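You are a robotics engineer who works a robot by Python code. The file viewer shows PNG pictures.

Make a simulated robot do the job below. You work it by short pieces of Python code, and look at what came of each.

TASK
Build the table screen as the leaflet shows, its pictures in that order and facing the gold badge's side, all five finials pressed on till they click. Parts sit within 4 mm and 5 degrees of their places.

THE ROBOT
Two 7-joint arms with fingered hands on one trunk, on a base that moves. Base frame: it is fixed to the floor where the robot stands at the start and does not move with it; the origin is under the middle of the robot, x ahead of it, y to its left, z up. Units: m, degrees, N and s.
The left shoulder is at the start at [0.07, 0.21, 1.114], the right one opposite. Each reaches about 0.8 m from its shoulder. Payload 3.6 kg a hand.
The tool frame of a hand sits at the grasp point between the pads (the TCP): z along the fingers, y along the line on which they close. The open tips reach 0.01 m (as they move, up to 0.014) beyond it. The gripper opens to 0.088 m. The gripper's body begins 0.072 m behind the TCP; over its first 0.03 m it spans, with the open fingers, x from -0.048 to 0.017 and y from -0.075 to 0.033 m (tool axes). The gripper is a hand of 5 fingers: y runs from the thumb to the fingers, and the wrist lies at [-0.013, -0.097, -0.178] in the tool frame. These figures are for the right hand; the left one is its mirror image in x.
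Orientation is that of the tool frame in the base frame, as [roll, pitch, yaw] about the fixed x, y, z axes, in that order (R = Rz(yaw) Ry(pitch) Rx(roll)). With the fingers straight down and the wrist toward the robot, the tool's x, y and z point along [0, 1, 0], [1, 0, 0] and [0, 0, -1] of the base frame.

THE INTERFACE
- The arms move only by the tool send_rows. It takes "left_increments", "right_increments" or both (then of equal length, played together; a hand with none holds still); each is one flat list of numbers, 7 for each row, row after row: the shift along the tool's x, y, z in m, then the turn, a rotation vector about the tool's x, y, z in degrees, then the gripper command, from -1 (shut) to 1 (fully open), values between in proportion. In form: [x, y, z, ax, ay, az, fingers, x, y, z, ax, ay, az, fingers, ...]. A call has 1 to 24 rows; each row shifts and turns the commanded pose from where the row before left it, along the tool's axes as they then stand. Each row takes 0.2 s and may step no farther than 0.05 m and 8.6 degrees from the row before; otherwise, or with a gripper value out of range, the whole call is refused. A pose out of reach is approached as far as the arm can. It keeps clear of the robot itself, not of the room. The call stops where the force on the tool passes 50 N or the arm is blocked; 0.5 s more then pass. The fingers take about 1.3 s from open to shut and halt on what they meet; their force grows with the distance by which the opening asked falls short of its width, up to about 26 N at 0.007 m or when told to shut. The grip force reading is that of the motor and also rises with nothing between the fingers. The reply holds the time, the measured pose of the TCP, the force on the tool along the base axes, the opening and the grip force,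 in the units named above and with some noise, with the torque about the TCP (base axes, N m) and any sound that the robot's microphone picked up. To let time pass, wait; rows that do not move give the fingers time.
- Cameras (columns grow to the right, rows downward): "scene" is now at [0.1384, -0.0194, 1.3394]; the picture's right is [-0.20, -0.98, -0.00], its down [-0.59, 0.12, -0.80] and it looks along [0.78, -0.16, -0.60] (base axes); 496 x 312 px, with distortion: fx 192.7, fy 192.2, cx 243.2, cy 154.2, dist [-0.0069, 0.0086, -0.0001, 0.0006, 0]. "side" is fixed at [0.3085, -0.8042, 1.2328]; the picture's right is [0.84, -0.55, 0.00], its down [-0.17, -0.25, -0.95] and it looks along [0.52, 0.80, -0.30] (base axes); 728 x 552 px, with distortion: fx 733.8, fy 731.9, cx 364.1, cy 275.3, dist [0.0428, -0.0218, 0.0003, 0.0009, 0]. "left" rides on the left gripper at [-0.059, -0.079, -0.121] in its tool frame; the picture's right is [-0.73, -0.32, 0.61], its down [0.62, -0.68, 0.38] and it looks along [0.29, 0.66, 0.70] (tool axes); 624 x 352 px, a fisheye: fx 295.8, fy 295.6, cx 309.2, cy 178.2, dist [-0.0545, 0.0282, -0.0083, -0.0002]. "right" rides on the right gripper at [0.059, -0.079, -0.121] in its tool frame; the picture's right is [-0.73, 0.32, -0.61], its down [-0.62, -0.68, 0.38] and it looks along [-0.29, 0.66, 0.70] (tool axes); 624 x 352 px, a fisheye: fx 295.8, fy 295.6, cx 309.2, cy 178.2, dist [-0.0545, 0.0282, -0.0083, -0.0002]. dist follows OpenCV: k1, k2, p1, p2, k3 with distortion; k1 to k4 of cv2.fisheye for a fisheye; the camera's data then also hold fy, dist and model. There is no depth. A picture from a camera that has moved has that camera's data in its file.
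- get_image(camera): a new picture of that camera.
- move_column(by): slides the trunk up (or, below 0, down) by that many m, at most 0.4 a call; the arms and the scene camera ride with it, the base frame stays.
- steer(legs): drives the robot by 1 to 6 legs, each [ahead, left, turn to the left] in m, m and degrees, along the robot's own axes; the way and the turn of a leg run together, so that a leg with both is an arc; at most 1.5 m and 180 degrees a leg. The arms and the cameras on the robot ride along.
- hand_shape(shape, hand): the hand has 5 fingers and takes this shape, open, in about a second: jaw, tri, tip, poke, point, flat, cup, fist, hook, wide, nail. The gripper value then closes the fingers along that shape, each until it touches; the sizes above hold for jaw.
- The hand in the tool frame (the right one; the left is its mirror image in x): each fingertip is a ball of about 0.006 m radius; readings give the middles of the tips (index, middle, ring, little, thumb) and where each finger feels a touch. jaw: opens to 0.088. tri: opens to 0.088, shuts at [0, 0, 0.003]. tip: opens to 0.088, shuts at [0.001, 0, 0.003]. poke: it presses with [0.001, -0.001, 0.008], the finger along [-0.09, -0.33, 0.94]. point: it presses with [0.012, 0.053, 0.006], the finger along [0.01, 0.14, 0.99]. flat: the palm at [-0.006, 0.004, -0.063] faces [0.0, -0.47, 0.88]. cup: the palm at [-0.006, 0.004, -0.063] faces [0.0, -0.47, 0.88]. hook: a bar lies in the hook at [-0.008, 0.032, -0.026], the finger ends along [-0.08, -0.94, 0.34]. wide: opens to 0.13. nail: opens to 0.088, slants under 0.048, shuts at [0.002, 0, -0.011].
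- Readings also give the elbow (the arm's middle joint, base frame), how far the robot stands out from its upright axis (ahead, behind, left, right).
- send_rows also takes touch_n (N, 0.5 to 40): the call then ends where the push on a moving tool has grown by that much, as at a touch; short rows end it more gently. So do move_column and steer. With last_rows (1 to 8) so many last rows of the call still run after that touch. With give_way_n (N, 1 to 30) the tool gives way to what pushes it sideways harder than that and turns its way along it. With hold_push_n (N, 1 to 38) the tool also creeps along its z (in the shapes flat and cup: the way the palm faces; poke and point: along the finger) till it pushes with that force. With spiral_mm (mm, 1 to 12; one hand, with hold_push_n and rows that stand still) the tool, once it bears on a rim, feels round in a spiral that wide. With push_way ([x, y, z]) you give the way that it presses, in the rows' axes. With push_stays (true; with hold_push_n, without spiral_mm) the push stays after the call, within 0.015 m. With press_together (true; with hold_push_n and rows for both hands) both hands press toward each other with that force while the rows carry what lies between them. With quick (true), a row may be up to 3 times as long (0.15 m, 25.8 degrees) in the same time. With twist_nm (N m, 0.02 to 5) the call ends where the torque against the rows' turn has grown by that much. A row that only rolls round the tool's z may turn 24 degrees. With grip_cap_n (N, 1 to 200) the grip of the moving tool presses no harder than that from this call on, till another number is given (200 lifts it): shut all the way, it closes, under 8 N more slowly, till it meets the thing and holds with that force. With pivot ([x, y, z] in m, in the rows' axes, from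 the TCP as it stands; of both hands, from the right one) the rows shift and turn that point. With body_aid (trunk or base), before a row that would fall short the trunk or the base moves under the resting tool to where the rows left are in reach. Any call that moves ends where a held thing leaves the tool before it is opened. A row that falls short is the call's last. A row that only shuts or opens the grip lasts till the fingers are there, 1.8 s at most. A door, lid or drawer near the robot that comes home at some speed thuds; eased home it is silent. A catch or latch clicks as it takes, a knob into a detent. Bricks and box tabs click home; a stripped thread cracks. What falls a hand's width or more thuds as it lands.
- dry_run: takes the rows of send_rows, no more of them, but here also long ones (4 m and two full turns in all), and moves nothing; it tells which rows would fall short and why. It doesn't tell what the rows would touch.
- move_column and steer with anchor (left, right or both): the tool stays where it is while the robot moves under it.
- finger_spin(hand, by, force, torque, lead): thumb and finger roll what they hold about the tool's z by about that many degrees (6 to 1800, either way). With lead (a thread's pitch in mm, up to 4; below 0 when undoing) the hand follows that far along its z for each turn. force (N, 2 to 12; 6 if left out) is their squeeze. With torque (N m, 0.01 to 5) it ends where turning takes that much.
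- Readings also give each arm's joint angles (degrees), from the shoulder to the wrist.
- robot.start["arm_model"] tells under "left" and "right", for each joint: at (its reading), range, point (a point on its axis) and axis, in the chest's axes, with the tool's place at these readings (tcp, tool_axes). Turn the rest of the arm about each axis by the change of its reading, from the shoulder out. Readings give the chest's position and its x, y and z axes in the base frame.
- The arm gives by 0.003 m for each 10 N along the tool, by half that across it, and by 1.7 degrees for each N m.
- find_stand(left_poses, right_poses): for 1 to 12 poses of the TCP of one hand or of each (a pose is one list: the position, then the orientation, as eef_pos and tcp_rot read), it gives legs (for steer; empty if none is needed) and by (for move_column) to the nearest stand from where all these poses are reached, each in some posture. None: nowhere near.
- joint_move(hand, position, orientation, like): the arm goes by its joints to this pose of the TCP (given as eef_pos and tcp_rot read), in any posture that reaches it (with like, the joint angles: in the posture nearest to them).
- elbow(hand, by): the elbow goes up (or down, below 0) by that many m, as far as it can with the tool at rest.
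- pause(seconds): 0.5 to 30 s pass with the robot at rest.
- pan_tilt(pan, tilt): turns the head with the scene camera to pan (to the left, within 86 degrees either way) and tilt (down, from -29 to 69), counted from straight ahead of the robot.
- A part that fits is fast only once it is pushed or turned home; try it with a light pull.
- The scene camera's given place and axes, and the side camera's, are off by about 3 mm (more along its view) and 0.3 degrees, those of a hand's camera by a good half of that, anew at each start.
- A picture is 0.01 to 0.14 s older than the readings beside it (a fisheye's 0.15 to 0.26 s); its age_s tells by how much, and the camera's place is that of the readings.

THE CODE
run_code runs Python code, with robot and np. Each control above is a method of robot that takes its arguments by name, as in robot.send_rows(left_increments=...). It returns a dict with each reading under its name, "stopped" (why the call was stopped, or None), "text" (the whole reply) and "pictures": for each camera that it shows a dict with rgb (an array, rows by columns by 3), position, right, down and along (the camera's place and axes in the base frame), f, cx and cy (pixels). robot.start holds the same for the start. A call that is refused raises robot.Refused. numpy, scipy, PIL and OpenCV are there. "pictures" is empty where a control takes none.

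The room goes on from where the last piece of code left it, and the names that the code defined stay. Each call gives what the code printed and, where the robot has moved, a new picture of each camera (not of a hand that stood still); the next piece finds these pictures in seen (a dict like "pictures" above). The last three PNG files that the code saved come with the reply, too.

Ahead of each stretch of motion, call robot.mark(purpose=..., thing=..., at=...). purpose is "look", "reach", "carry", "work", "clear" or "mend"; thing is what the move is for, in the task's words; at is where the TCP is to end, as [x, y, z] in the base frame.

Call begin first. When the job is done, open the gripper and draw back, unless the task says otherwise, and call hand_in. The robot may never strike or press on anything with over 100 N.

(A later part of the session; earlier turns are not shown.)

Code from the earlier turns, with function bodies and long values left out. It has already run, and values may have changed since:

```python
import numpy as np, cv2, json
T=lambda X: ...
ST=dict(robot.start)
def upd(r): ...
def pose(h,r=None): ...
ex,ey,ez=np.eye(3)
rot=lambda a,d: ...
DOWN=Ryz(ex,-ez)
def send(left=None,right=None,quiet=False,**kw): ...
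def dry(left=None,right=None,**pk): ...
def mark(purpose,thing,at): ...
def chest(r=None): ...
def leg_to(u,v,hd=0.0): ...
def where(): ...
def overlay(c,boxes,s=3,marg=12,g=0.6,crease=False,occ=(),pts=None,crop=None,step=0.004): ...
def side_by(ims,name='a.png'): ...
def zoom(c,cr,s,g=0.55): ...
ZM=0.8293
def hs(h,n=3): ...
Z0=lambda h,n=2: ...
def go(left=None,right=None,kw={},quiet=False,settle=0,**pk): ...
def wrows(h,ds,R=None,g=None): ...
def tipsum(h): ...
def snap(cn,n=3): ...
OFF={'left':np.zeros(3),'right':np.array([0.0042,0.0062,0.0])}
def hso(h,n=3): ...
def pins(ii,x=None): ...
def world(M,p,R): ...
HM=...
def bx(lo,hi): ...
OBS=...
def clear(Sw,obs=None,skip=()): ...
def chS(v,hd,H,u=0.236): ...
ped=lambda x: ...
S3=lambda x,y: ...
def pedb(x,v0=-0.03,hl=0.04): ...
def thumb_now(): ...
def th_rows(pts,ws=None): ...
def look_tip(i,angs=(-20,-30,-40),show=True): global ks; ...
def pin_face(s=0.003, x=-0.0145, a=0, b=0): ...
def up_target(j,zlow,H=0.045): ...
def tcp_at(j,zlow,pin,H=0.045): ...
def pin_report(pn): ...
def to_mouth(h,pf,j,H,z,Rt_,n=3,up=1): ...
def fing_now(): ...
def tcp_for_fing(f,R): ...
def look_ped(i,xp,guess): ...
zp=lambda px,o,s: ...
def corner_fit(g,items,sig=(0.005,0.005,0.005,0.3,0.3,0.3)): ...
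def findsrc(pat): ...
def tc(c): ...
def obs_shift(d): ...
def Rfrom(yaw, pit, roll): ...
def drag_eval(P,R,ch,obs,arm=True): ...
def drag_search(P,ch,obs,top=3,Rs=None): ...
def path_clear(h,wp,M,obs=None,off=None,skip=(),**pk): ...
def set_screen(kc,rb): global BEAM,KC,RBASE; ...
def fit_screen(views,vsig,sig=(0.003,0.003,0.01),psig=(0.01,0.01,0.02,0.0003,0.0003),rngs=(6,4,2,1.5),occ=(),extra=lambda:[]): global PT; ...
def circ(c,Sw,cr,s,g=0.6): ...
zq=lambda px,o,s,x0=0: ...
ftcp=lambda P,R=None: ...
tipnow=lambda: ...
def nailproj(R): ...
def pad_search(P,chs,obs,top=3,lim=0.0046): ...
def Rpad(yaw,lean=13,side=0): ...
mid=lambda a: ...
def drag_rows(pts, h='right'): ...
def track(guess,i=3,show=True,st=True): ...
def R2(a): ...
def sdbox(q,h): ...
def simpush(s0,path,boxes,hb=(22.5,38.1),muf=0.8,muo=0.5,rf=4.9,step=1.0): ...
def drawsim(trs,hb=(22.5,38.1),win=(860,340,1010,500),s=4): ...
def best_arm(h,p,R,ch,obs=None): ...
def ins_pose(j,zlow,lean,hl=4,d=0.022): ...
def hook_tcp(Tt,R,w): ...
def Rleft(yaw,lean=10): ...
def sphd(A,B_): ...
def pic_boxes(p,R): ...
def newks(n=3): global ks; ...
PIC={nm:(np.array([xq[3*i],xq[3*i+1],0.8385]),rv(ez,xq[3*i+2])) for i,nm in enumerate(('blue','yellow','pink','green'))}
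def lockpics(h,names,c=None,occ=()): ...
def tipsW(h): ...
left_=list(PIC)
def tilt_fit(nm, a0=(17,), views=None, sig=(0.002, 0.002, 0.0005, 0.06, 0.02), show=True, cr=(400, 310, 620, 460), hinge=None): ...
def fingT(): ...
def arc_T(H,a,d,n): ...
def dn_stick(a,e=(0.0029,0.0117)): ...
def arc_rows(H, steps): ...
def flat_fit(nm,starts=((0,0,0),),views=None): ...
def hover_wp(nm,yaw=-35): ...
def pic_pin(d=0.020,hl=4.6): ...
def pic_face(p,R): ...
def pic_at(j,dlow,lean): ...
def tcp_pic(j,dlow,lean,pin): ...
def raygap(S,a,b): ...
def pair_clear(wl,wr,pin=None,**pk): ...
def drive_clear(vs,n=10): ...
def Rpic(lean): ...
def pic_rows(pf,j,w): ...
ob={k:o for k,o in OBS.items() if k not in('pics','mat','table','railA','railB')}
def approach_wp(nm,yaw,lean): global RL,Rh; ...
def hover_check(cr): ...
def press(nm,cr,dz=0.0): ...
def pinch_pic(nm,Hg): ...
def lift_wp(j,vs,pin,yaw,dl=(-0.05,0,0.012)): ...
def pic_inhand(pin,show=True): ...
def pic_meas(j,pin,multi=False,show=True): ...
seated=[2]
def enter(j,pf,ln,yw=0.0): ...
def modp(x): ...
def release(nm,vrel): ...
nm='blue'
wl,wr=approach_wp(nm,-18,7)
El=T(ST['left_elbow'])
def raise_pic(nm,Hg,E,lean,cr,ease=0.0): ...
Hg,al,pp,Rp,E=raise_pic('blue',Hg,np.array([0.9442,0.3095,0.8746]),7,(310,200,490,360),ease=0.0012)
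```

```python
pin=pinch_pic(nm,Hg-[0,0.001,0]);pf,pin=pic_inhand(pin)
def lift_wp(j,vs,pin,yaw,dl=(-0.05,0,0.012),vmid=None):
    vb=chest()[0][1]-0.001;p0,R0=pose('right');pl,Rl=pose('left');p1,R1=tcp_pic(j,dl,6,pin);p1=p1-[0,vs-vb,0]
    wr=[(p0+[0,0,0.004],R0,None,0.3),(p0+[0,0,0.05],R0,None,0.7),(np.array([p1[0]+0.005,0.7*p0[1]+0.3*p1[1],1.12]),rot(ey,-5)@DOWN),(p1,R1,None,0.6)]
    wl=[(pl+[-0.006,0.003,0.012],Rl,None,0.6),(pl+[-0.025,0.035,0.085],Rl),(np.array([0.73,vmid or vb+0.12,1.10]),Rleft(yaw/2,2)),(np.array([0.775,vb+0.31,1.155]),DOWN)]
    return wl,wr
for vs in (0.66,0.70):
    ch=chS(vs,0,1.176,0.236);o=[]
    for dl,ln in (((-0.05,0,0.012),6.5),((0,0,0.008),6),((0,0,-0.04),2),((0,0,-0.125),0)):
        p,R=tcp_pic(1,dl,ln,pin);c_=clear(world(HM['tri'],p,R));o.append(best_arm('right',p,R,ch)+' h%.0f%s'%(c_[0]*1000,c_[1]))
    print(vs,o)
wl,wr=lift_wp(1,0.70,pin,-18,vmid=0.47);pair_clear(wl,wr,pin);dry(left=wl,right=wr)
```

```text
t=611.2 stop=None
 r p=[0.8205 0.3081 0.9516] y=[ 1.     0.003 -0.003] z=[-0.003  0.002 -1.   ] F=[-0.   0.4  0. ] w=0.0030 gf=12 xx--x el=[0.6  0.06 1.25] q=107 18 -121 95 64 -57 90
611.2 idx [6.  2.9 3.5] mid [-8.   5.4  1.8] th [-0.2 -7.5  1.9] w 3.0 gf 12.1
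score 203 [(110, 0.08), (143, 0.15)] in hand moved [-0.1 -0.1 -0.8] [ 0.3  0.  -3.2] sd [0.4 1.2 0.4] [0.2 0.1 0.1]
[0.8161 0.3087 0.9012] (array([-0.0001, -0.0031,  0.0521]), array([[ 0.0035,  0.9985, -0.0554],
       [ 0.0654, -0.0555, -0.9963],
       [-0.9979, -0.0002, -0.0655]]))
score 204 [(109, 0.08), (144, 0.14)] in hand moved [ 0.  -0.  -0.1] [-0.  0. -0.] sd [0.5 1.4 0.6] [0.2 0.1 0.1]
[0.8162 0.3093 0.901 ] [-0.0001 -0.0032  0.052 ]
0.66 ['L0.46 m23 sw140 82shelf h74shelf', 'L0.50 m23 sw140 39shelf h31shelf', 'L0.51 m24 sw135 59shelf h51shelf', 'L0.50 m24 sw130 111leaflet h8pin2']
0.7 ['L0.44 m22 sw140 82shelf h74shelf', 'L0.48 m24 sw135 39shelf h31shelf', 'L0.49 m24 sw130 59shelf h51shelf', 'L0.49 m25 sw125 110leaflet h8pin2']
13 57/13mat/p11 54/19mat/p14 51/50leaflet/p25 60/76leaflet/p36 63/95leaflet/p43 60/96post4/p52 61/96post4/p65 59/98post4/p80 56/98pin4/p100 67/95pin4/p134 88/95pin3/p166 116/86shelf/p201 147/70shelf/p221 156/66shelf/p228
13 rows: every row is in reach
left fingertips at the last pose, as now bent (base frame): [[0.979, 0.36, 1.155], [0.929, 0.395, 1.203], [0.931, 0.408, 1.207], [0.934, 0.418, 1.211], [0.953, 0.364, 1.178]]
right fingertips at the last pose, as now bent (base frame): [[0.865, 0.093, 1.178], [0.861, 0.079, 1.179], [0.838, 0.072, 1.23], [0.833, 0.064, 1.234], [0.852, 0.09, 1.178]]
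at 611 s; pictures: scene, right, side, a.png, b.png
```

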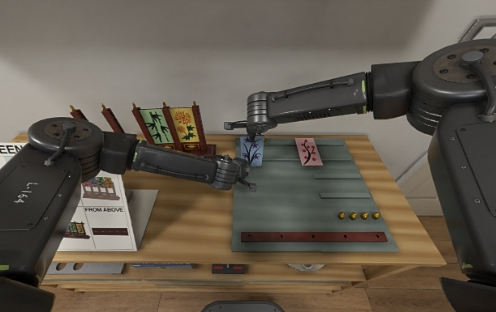

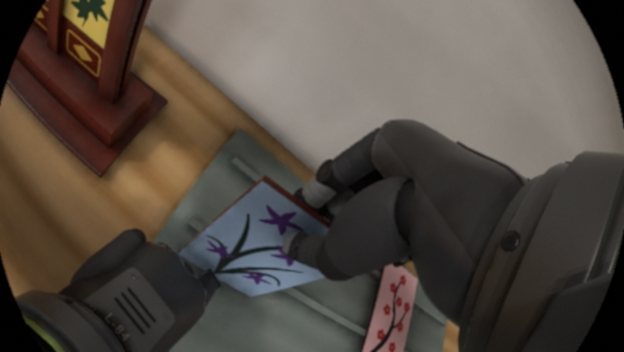

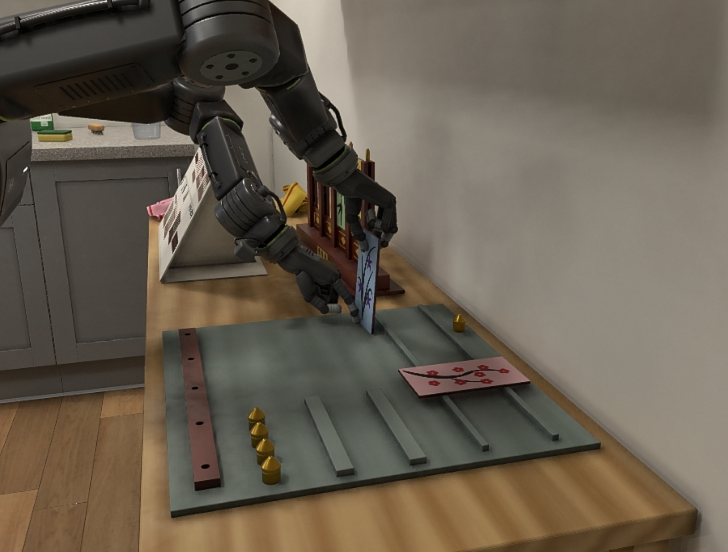

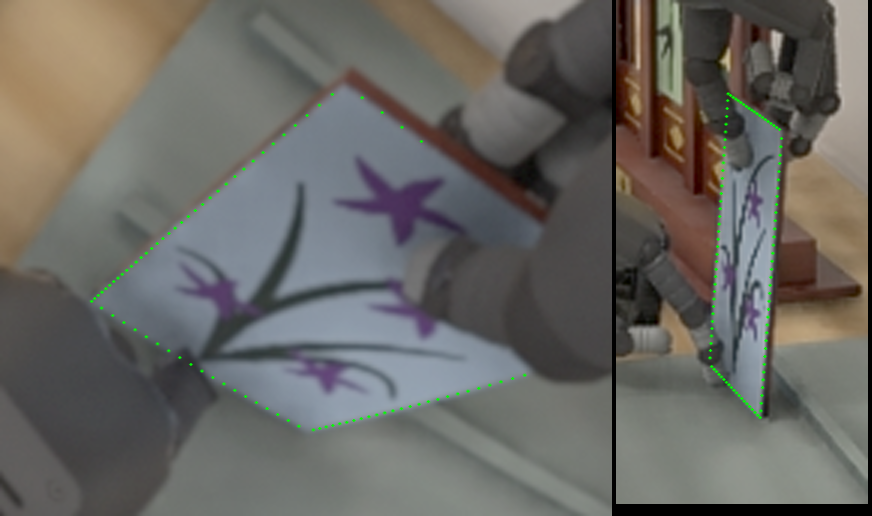

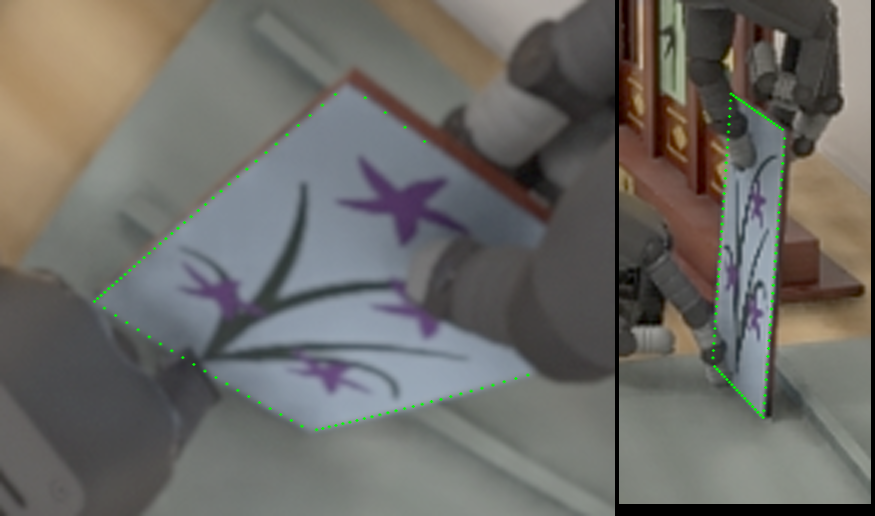

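```python
mark('carry','blue picture',tcp_pic(1,(0,0,-0.12),0,pin)[0])
r=go(left=wl,right=wr);tipsum('right');left_.remove(nm);drive_clear(0.70,20)
assert not r['stopped'] and ST['right_finger_force']>8
r=upd(robot.steer(legs=[leg_to(0.236,0.70,0)]));where();tipsum('right')
pf,pin=pic_meas(1,pin,True);print(pin)
```

```text
t=615.2 stop=None
 l p=[0.7747 0.6473 1.1527] y=[1.    0.002 0.005] z=[ 0.005  0.002 -1.   ] F=[-0.1 -1.1  0.3] w=0.0807 gf=0  el=[0.44 0.82 1.26] q=128 64 -108 104 86 -73 40
 r p=[0.7932 0.3397 1.1806] y=[ 0.985 -0.006  0.172] z=[ 0.172  0.006 -0.985] F=[-0.4  0.3  0.3] w=0.0022 gf=12 xx--x el=[0.54 0.06 1.37] q=132 18 -111 97 82 -68 83
615.2 idx [6.  2.9 3.5] mid [-6.4  5.7  2.4] th [-0.2 -7.5  1.9] w 2.2 gf 12.2
drive (np.float64(0.0680247745183292), 'shelf')
robot [0.236  0.6949] hd 0.0 chest [0.2392 0.6954 1.1738] [0.598, 0.267, 0.548, 0.34]
618.1 idx [6.  2.9 3.5] mid [-6.4  5.7  2.4] th [-0.2 -7.5  1.9] w 1.4 gf 11.9
score 103 [(113, 0.06)] in hand moved [ 2.  -1.4 -0.6] [ 1.3  1.8 -0.2] sd [0.7 0.2 0.4] [0.3 0.1 0.1]
score 1440 [(1019, 0.27), (1397, 0.28)] in hand moved [-0.1  0.2  0.3] [0.1 0.  0.1] sd [0.2 0.2 0.1] [0.1 0.1 0.1]
  off right [ 0.1 -0.4 -1.1]
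lower edge err mm [-54.9  -0.8  13. ] deg [ 1.5 -4.9 -0.2]
(array([ 0.0019, -0.0044,  0.0517]), array([[-0.028 ,  0.9977, -0.061 ],
       [ 0.0891, -0.0583, -0.9943],
       [-0.9956, -0.0333, -0.0873]]))
at 618 s; pictures: scene, right, left, side, a.png
```

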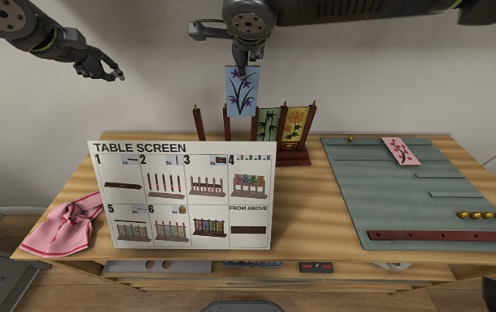

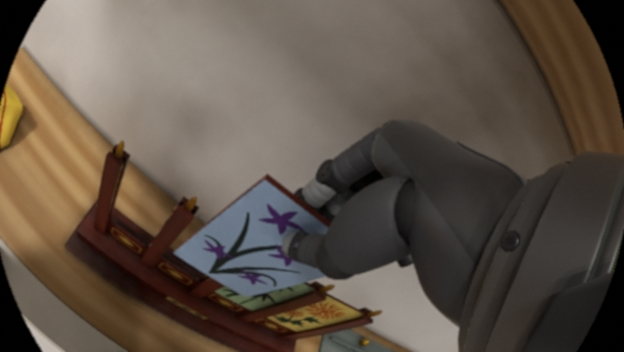

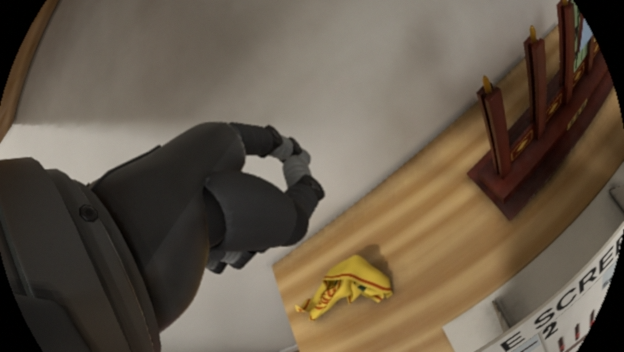

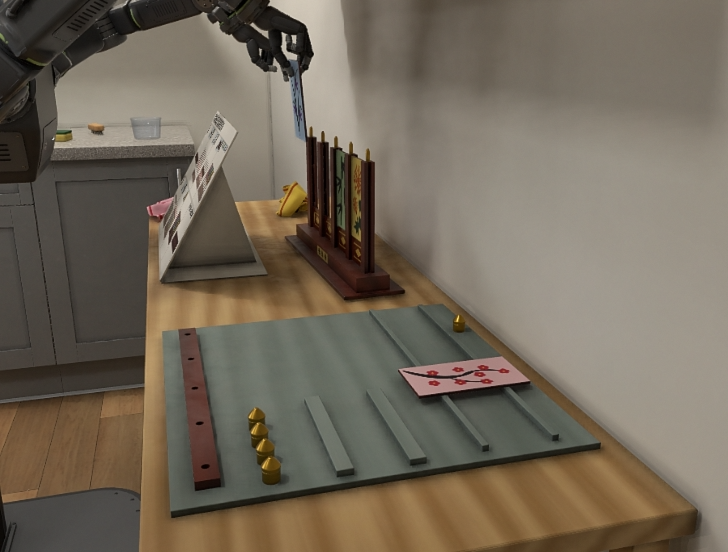

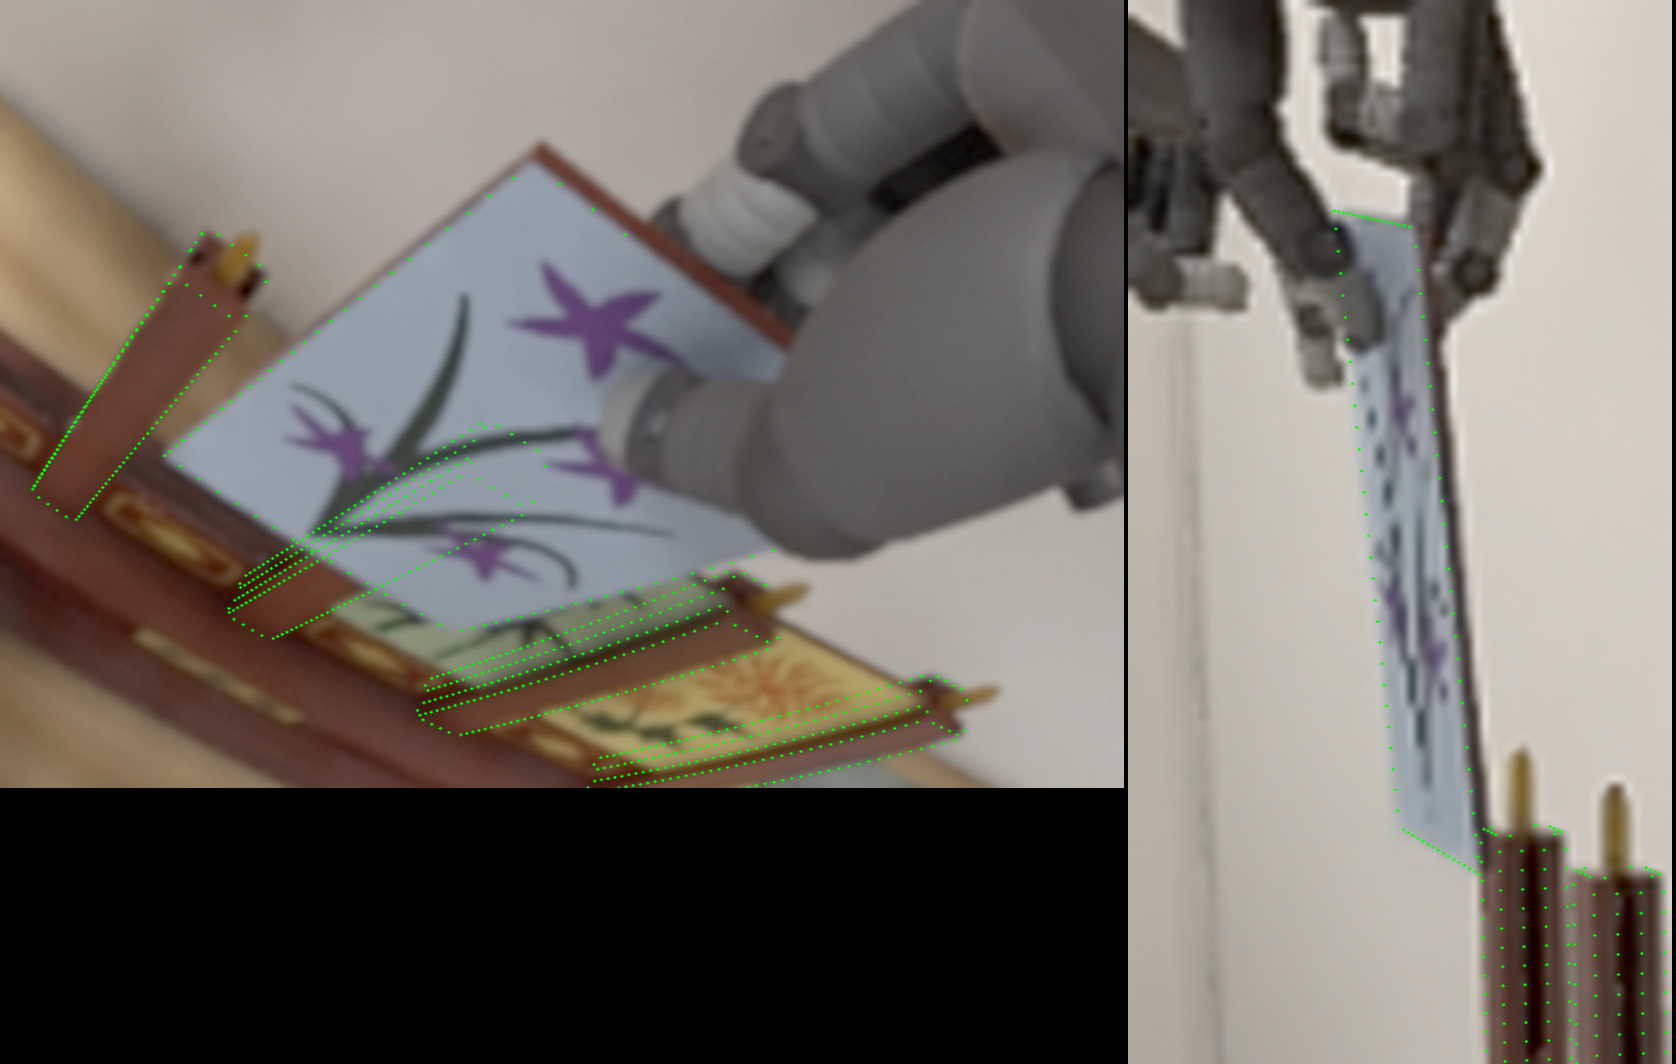

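```python
def occ_seated(): return [pic_boxes(*pic_at(k,(0,0,-0.145),0))[0] for k in seated]
def refit(pf=None,cams=('left','scene')):
    vw=[newks(),hso('right')]+[hs('left') if c=='left' else snap('scene',4) for c in cams]
    return fit_screen(vw,[(0.00005,0.00003),(0.002,0.003)]+[(0.006,0.005)]*len(cams),sig=(0.001,0.001,0.004),rngs=(6,4,2,1.5),extra=(lambda:pic_face(*pf)) if pf else (lambda:[]),occ=pins(range(5))+occ_seated()+[(OBS['leaflet'][0],OBS['leaflet'][1],OBS['leaflet'][2],lambda *a:False)])
b=refit(pf);pf,pin=pic_meas(1,pin,show=False)
LN=4.5
p,R=tcp_pic(1,(0,0,0.006),LN,pin);print(clear(world(HM['tri'],p,R)))
r=send(right=pic_rows(pf,1,[((-0.03,0,0.009),LN,2),((-0.014,0,0.006),LN,2)])+Z0('right',2),quiet=True)
pf,pin=pic_meas(1,pin)
```

```text
[(1326, 0.19), (1025, 0.23), (868, 0.16), (814, 0.26)] KC [0.8599 0.6606 0.8556] yaw 3.11 sd [0.0001 0.0003 0.0007] views [[0.0, 0.0, 0.0], [-0.5, 0.1, 0.0], [-1.7, -2.4, 1.1], [3.6, 0.4, -0.8]]
tops [[-0.3, 0.8], [-0.3, 0.2], [-0.5, 0.0], [-0.9, 0.4], [-0.6, -0.8]]
score 1462 [(1010, 0.24), (1392, 0.28)] in hand moved [ 0.  -0.1 -0.2] [-0. -0. -0.] sd [0.2 0.2 0.1] [0.1 0.1 0.1]
  off right [ 0.3 -0.6 -1.3]
lower edge err mm [-54.8  -0.7  12.9] deg [ 1.5 -4.9 -0.1]
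(np.float64(0.028838932132218803), 'shelf', np.int64(0))
score 1391 [(932, 0.3), (1398, 0.27)] in hand moved [-0.5  1.1  2.2] [0.2 0.  0.8] sd [0.2 0.2 0.1] [0.1 0.1 0.1]
  off right [0.7 2.  1.8]
lower edge err mm [-14.    0.4   7.3] deg [ 0.2 -4.2 -0.7]
at 619 s; pictures: scene, right, side, a.png
```

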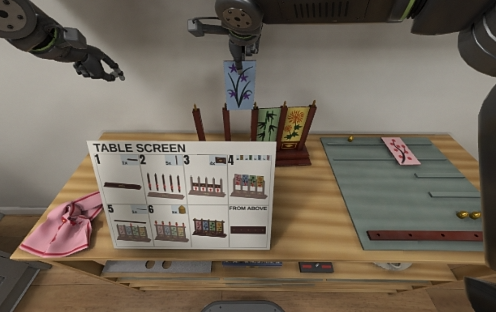

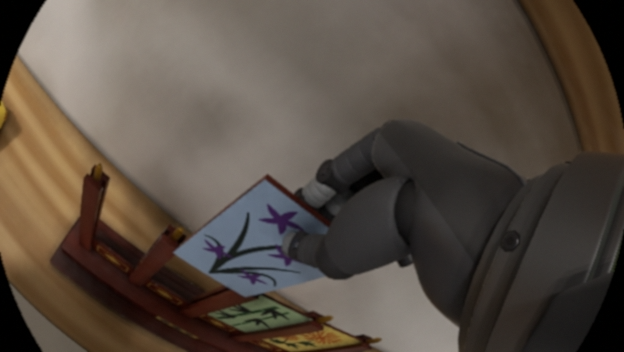

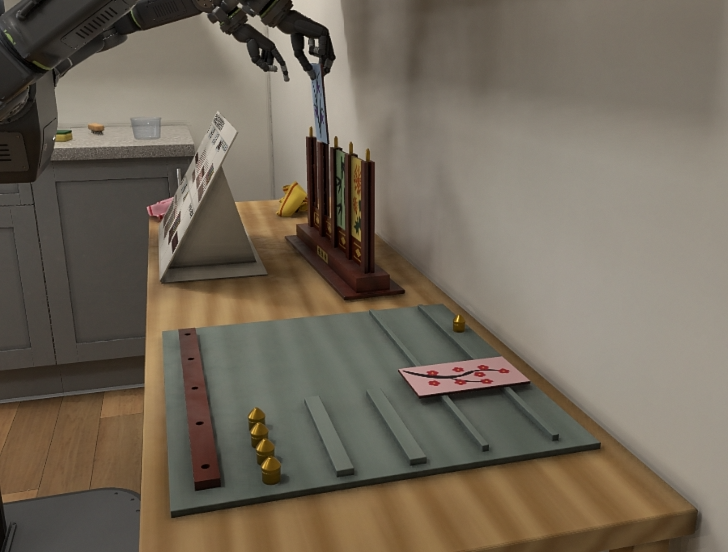

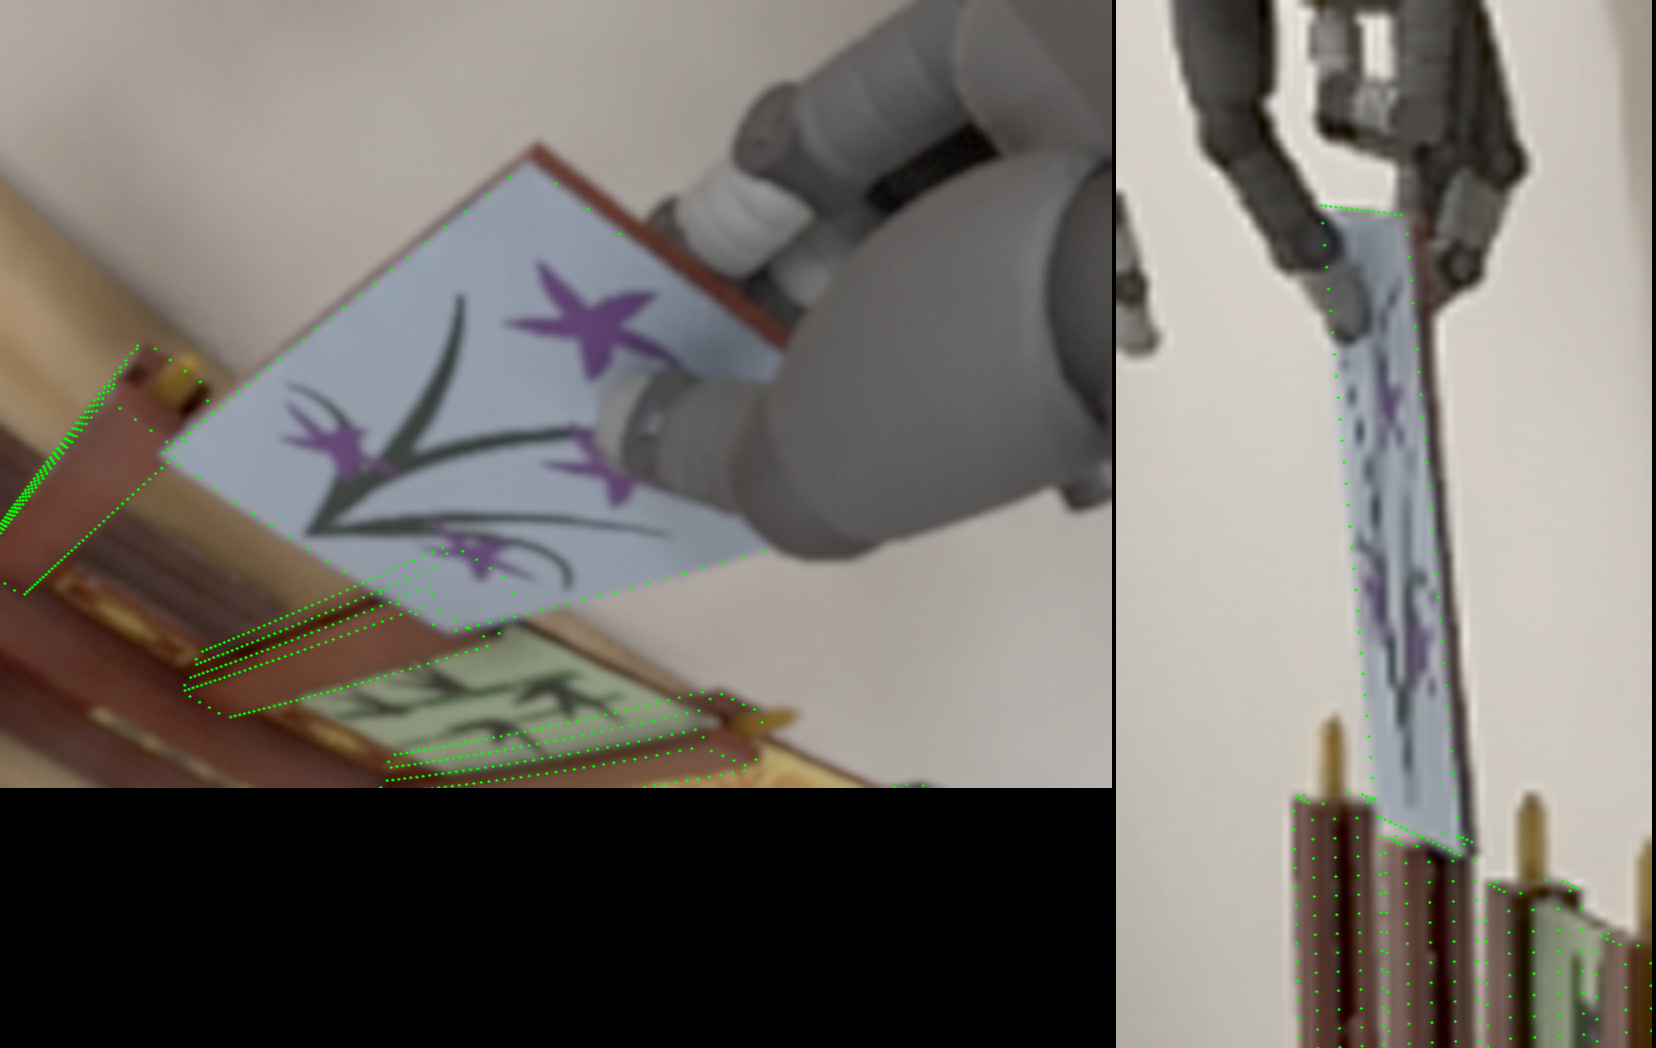

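```python
r=send(right=pic_rows(pf,1,[((-0.004,0,0.004),LN,1),((0,0,0.003),LN,1)])+Z0('right',2),quiet=True)
pf,pin=pic_meas(1,pin)
```

```text
score 1411 [(900, 0.22), (1388, 0.27)] in hand moved [ 0.3 -0.6 -1.1] [-0.   0.  -0.4] sd [0.2 0.2 0.1] [0.1 0.1 0.1]
  off right [1.2 2.9 0.7]
lower edge err mm [0.6 1.6 2.5] deg [-0.1 -4.7  0.5]
at 621 s; pictures: scene, right, side, a.png
```

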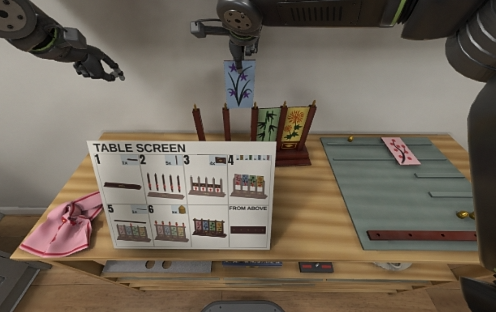

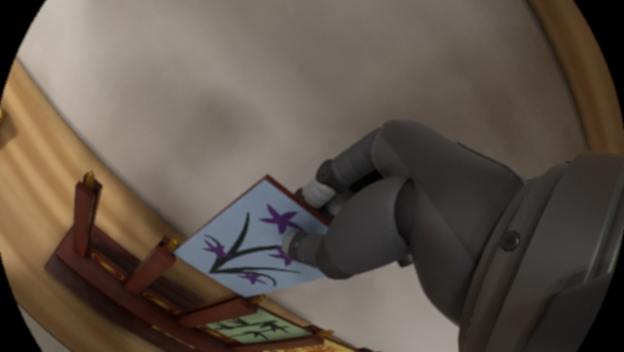

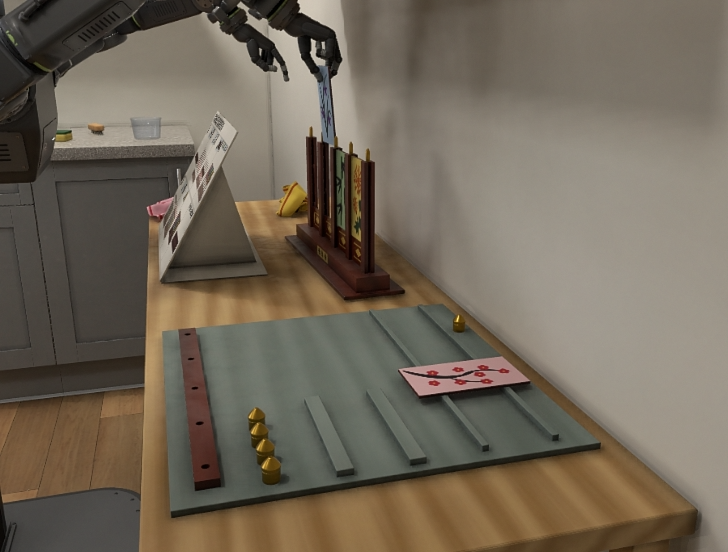

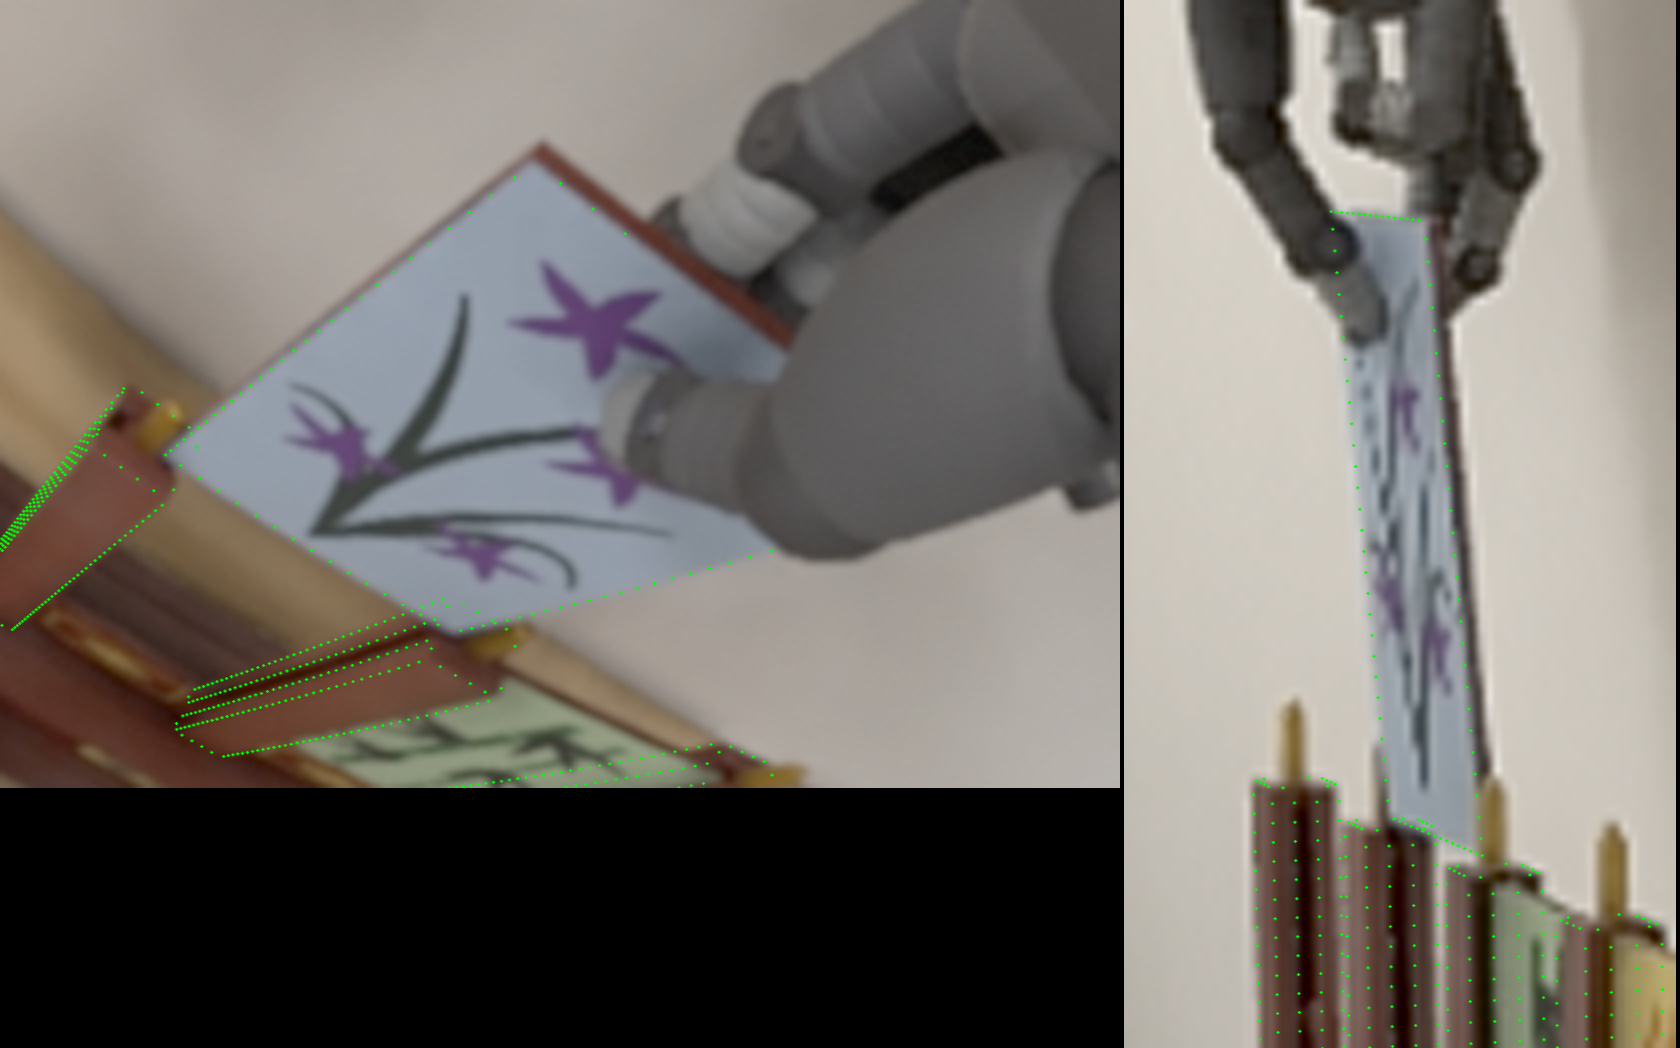

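```python
r=enter(1,pf,LN)
pf,pin=pic_meas(1,pin)
```

```text
t=622.9 stop=None
 r p=[0.8464 0.6995 1.1556] y=[0.987 0.002 0.16 ] z=[ 0.16  -0.026 -0.987] F=[ 0.1 -0.1 -0.6] w=0.0014 gf=12 xx--x el=[0.56 0.45 1.34] q=126 12 -113 84 81 -65 75
 {'right_mean force': [-0.06, 0.19, -0.01]}
score 1391 [(925, 0.24), (1365, 0.27)] in hand moved [ 0.6 -0.5 -0.7] [ 0.1  0.5 -0.1] sd [0.3 0.2 0.1] [0.1 0.1 0.1]
  off right [ 1.8  2.7 -0.2]
lower edge err mm [  0.   -0.8 -13.4] deg [ 0.4 -4.   0.2]
at 623 s; pictures: scene, right, side, a.png
```

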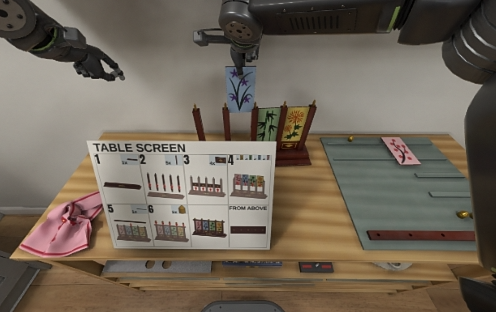

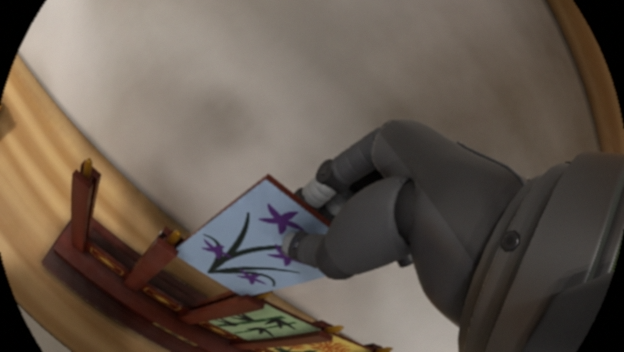

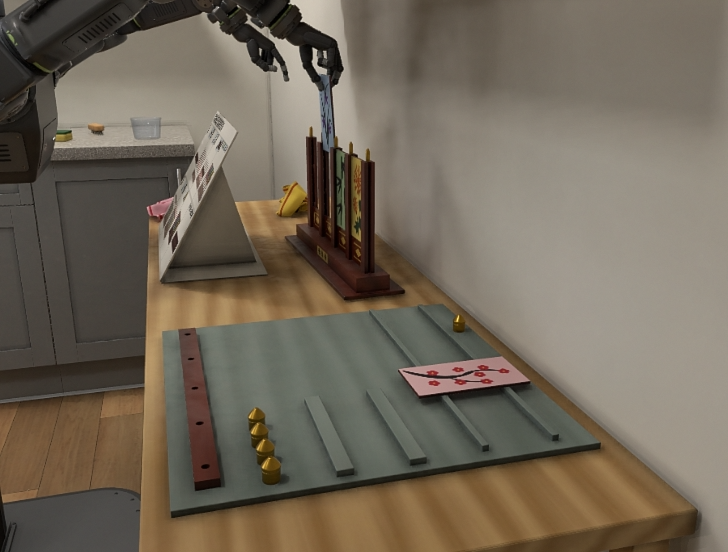

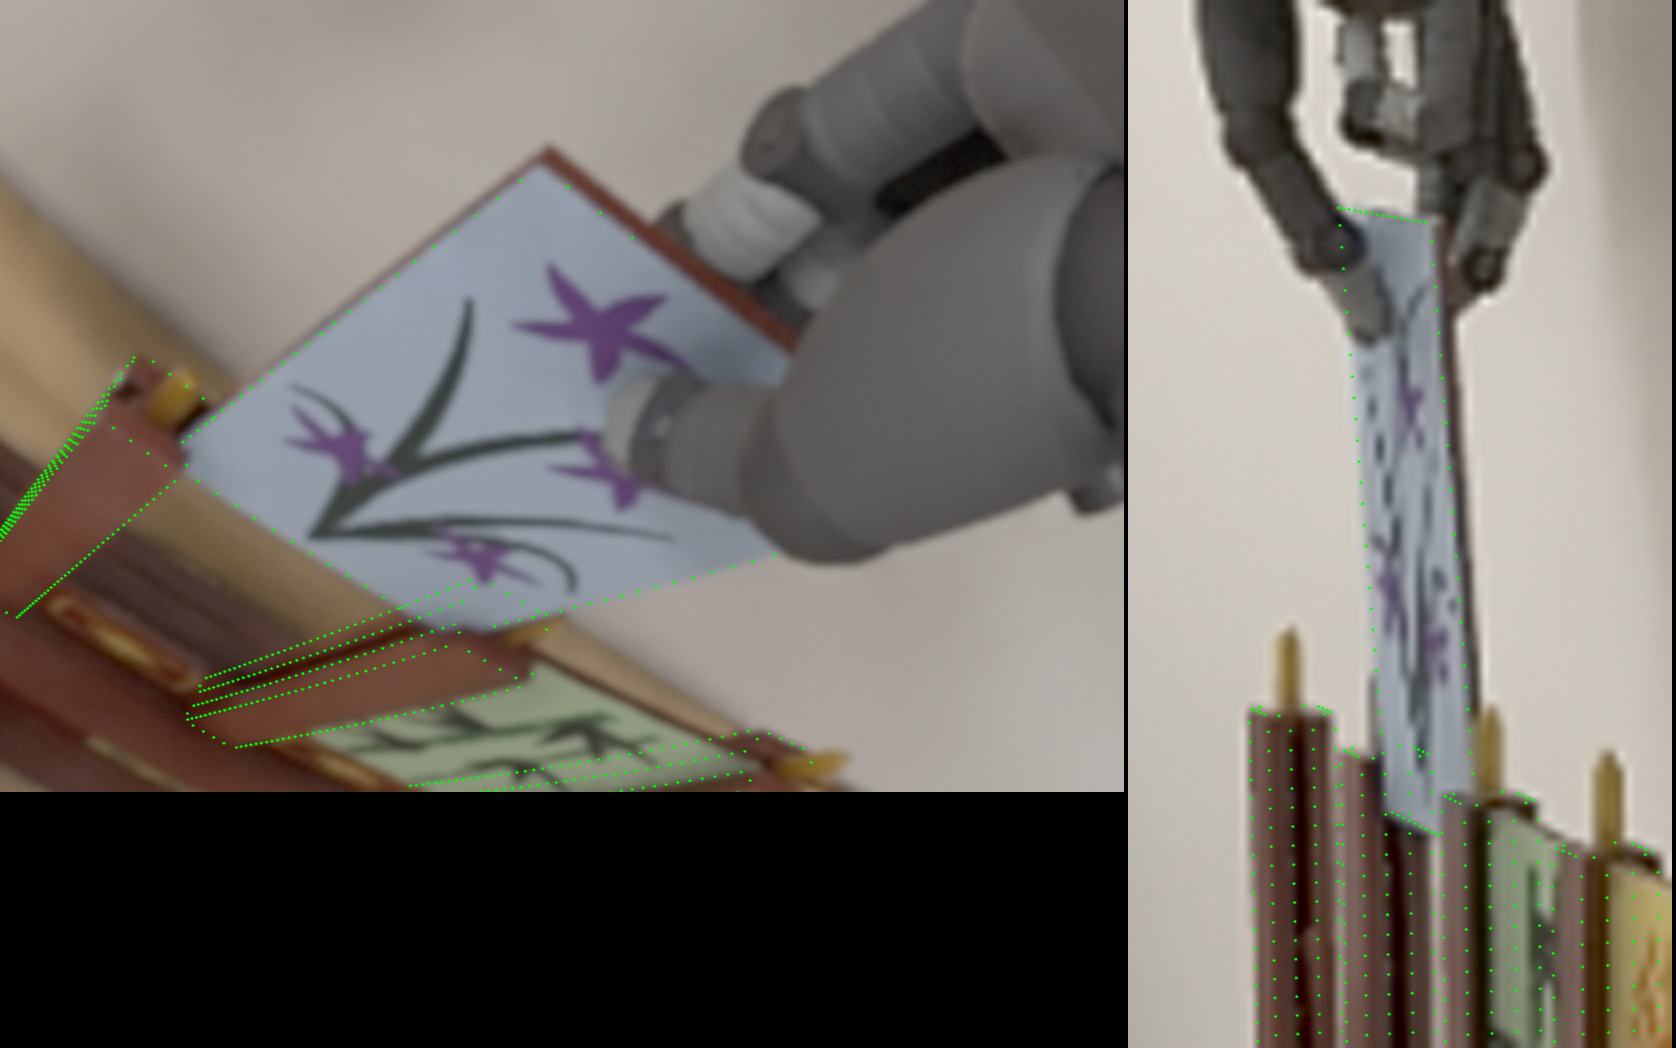

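```python
def slide_down(j,pf,ln):
    print(clear(world(HM['tri'],*tcp_pic(j,(0,0,-0.127),0,pin))))
    rr=pic_rows(pf,j,[((0.0005,0,-0.025),min(ln,3),1),((0.0006,0,-0.045),1.6,2),((0.0005,0,-0.08),0.6,2),((0.0003,0,-0.115),0.2,2),((0.0003,0,-0.127),0,1)])
    r=send(right=rr);assert not r['stopped'] and np.linalg.norm(ST['right_force'] if 'right_force' in ST else 0)<4
slide_down(1,pf,3.5)
release('blue',-0.05)
```

```text
(np.float64(0.008202176370416637), 'pin2', np.int64(64))
t=625.1 stop=None
 r p=[0.8539 0.7018 1.0416] y=[ 0.996 -0.002  0.091] z=[ 0.09  -0.039 -0.995] F=[-0.1  0.9 -1. ] w=0.0019 gf=12 xx--x el=[0.59 0.46 1.29] q=115 10 -118 85 73 -60 82
t=629.3 stop=None
 r p=[0.8498 0.647  1.1243] y=[ 1.     0.005 -0.019] z=[-0.019 -0.004 -1.   ] F=[-0.3 -0.4  0.2] w=0.0476 gf=0  el=[0.57 0.41 1.32] q=121 20 -112 82 88 -66 64
at 629 s; pictures: scene, right, side, a.png
```

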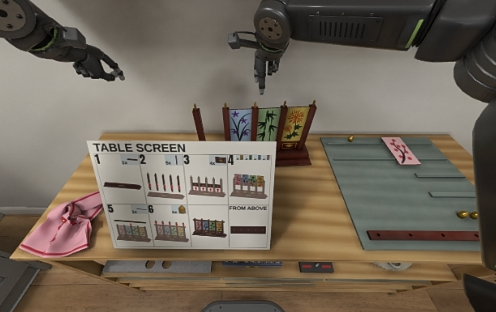

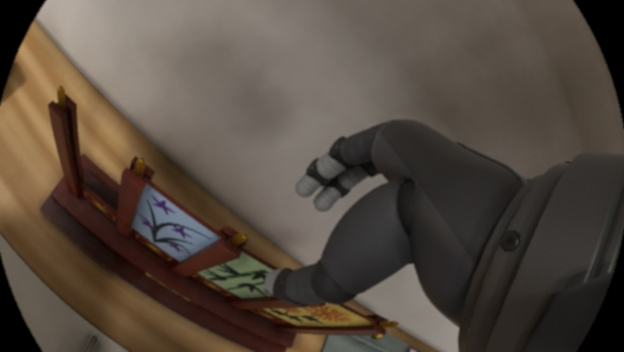

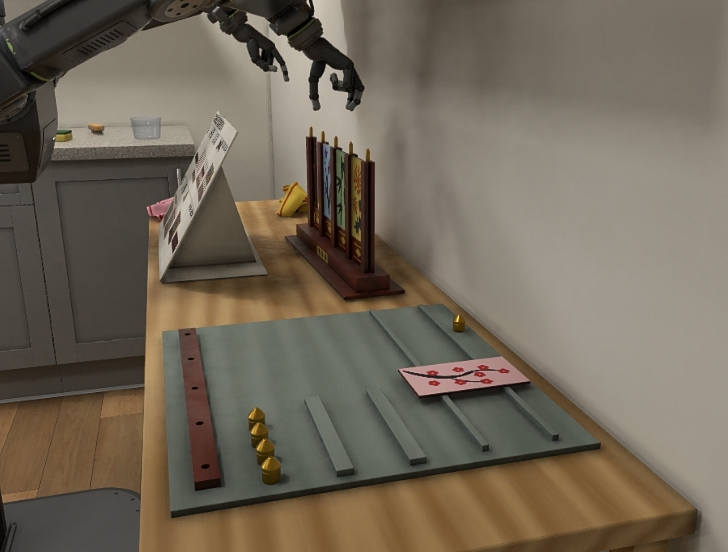

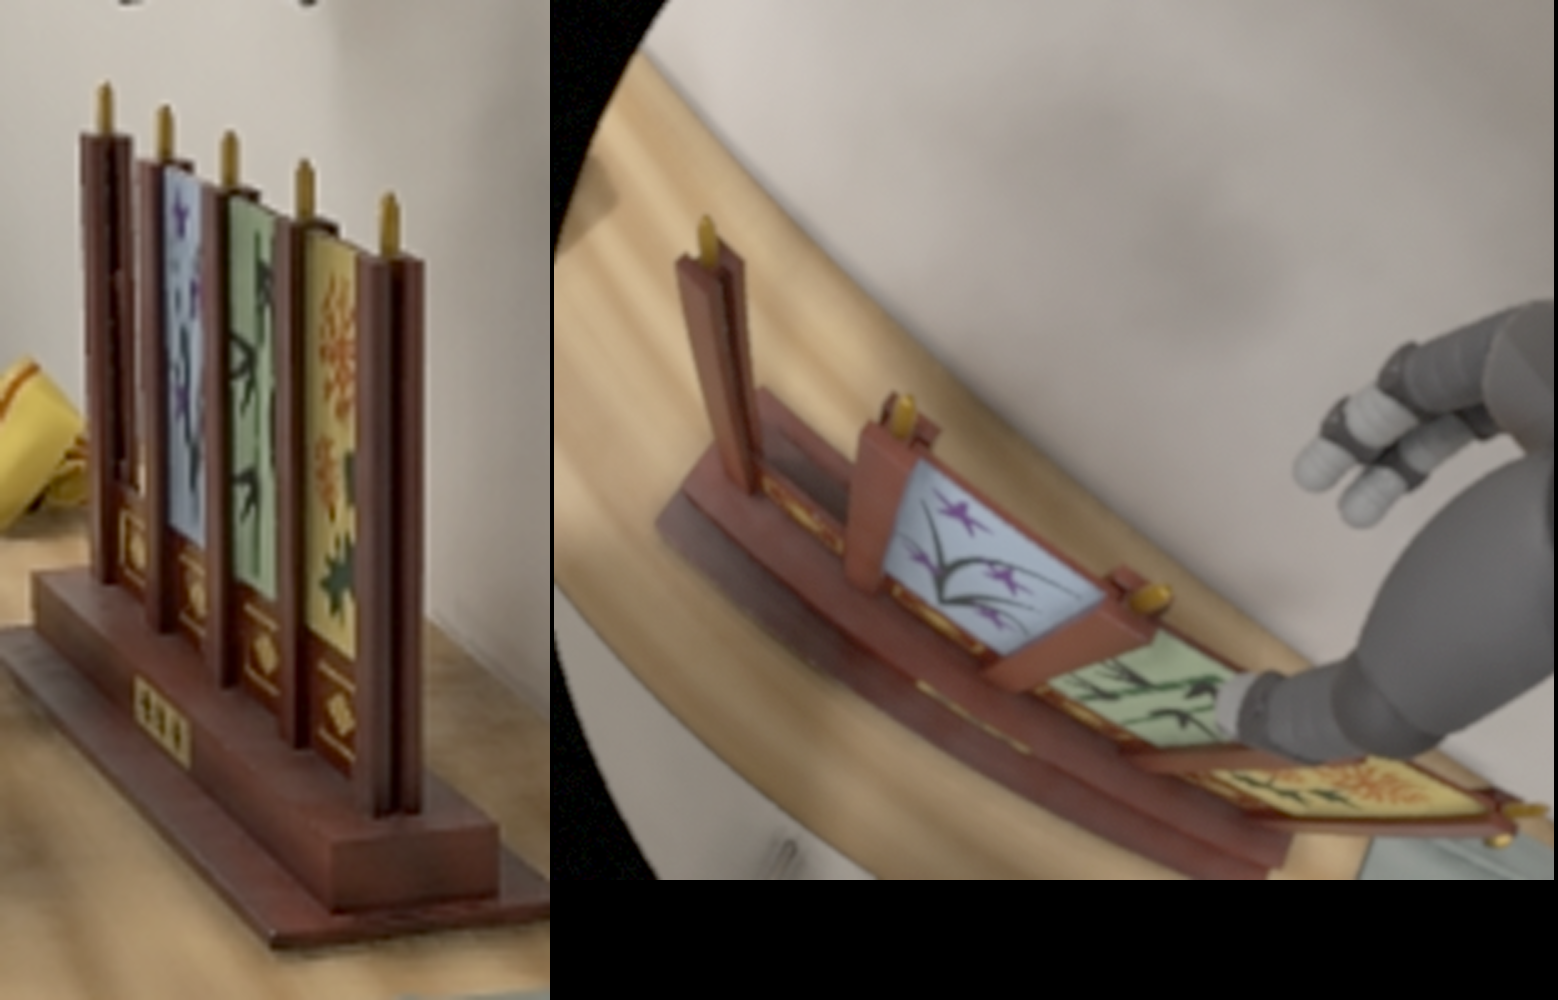

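```python
sc=snap('scene',10);side_by([zoom(sc,(85,138,280,252),9,1.0)],'b.png')
drive_clear(0.22,30)
nm='pink';mark('reach','pink picture',(0.93,PIC[nm][0][1],0.87))
r=upd(robot.steer(legs=[leg_to(0.238,0.215,0)]));where()
wl,wr=approach_wp(nm,-22,10)
pair_clear(wl,wr);path_clear('right',wr,HM['tri'],off=np.zeros(3),skip=('pics',));dry(left=wl,right=wr)
OFF['right']=np.zeros(3);OFF['left']=np.zeros(3);PIC_old=PIC['pink'];fv=flat_fit('pink',views=[newks(),hso('right')]);print(PIC_old[0])
side_by([overlay(k,pic_boxes(*PIC['pink']),s=4,marg=20) for k in fv],'a.png')
```

```text
drive (np.float64(0.023181159241993002), 'brk')
robot [0.2354 0.2182] hd 0.0 chest [0.243  0.2164 1.1728] [0.672, 0.267, 0.543, 0.367]
15 217/65shelf 207/68shelf 183/78shelf 167/90shelf 150/101shelf 120/112shelf 89/124shelf 75/146shelf 70/160shelf 72/152shelf 80/139railA 85/106railA 90/82railA 96/62railA 101/42mat 102/36mat
8 rows 21brk/m22 24brk/m22 48brk/m23 76wall/m24 58wall/m25 39wall/m26 29wall/m28 28wall/m30 27wall/m30
15 rows: every row is in reach
left fingertips at the last pose, as now bent (base frame): [[0.802, -0.151, 0.858], [0.766, -0.097, 0.9], [0.773, -0.085, 0.904], [0.779, -0.077, 0.908], [0.778, -0.136, 0.878]]
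right fingertips at the last pose, as now bent (base frame): [[0.943, -0.19, 0.897], [0.94, -0.205, 0.898], [0.909, -0.209, 0.953], [0.906, -0.218, 0.959], [0.883, -0.181, 0.908]]
score 142 [(109, 0.21), (88, 0.13)] [0.8779 0.0886 0.8385] yaw 0.2 {'left': array([0., 0., 0.]), 'right': array([1. , 9.6, 2. ])}
[0.8765 0.0887 0.8385]
at 632 s; pictures: scene, right, left, side, b.png, a.png
```

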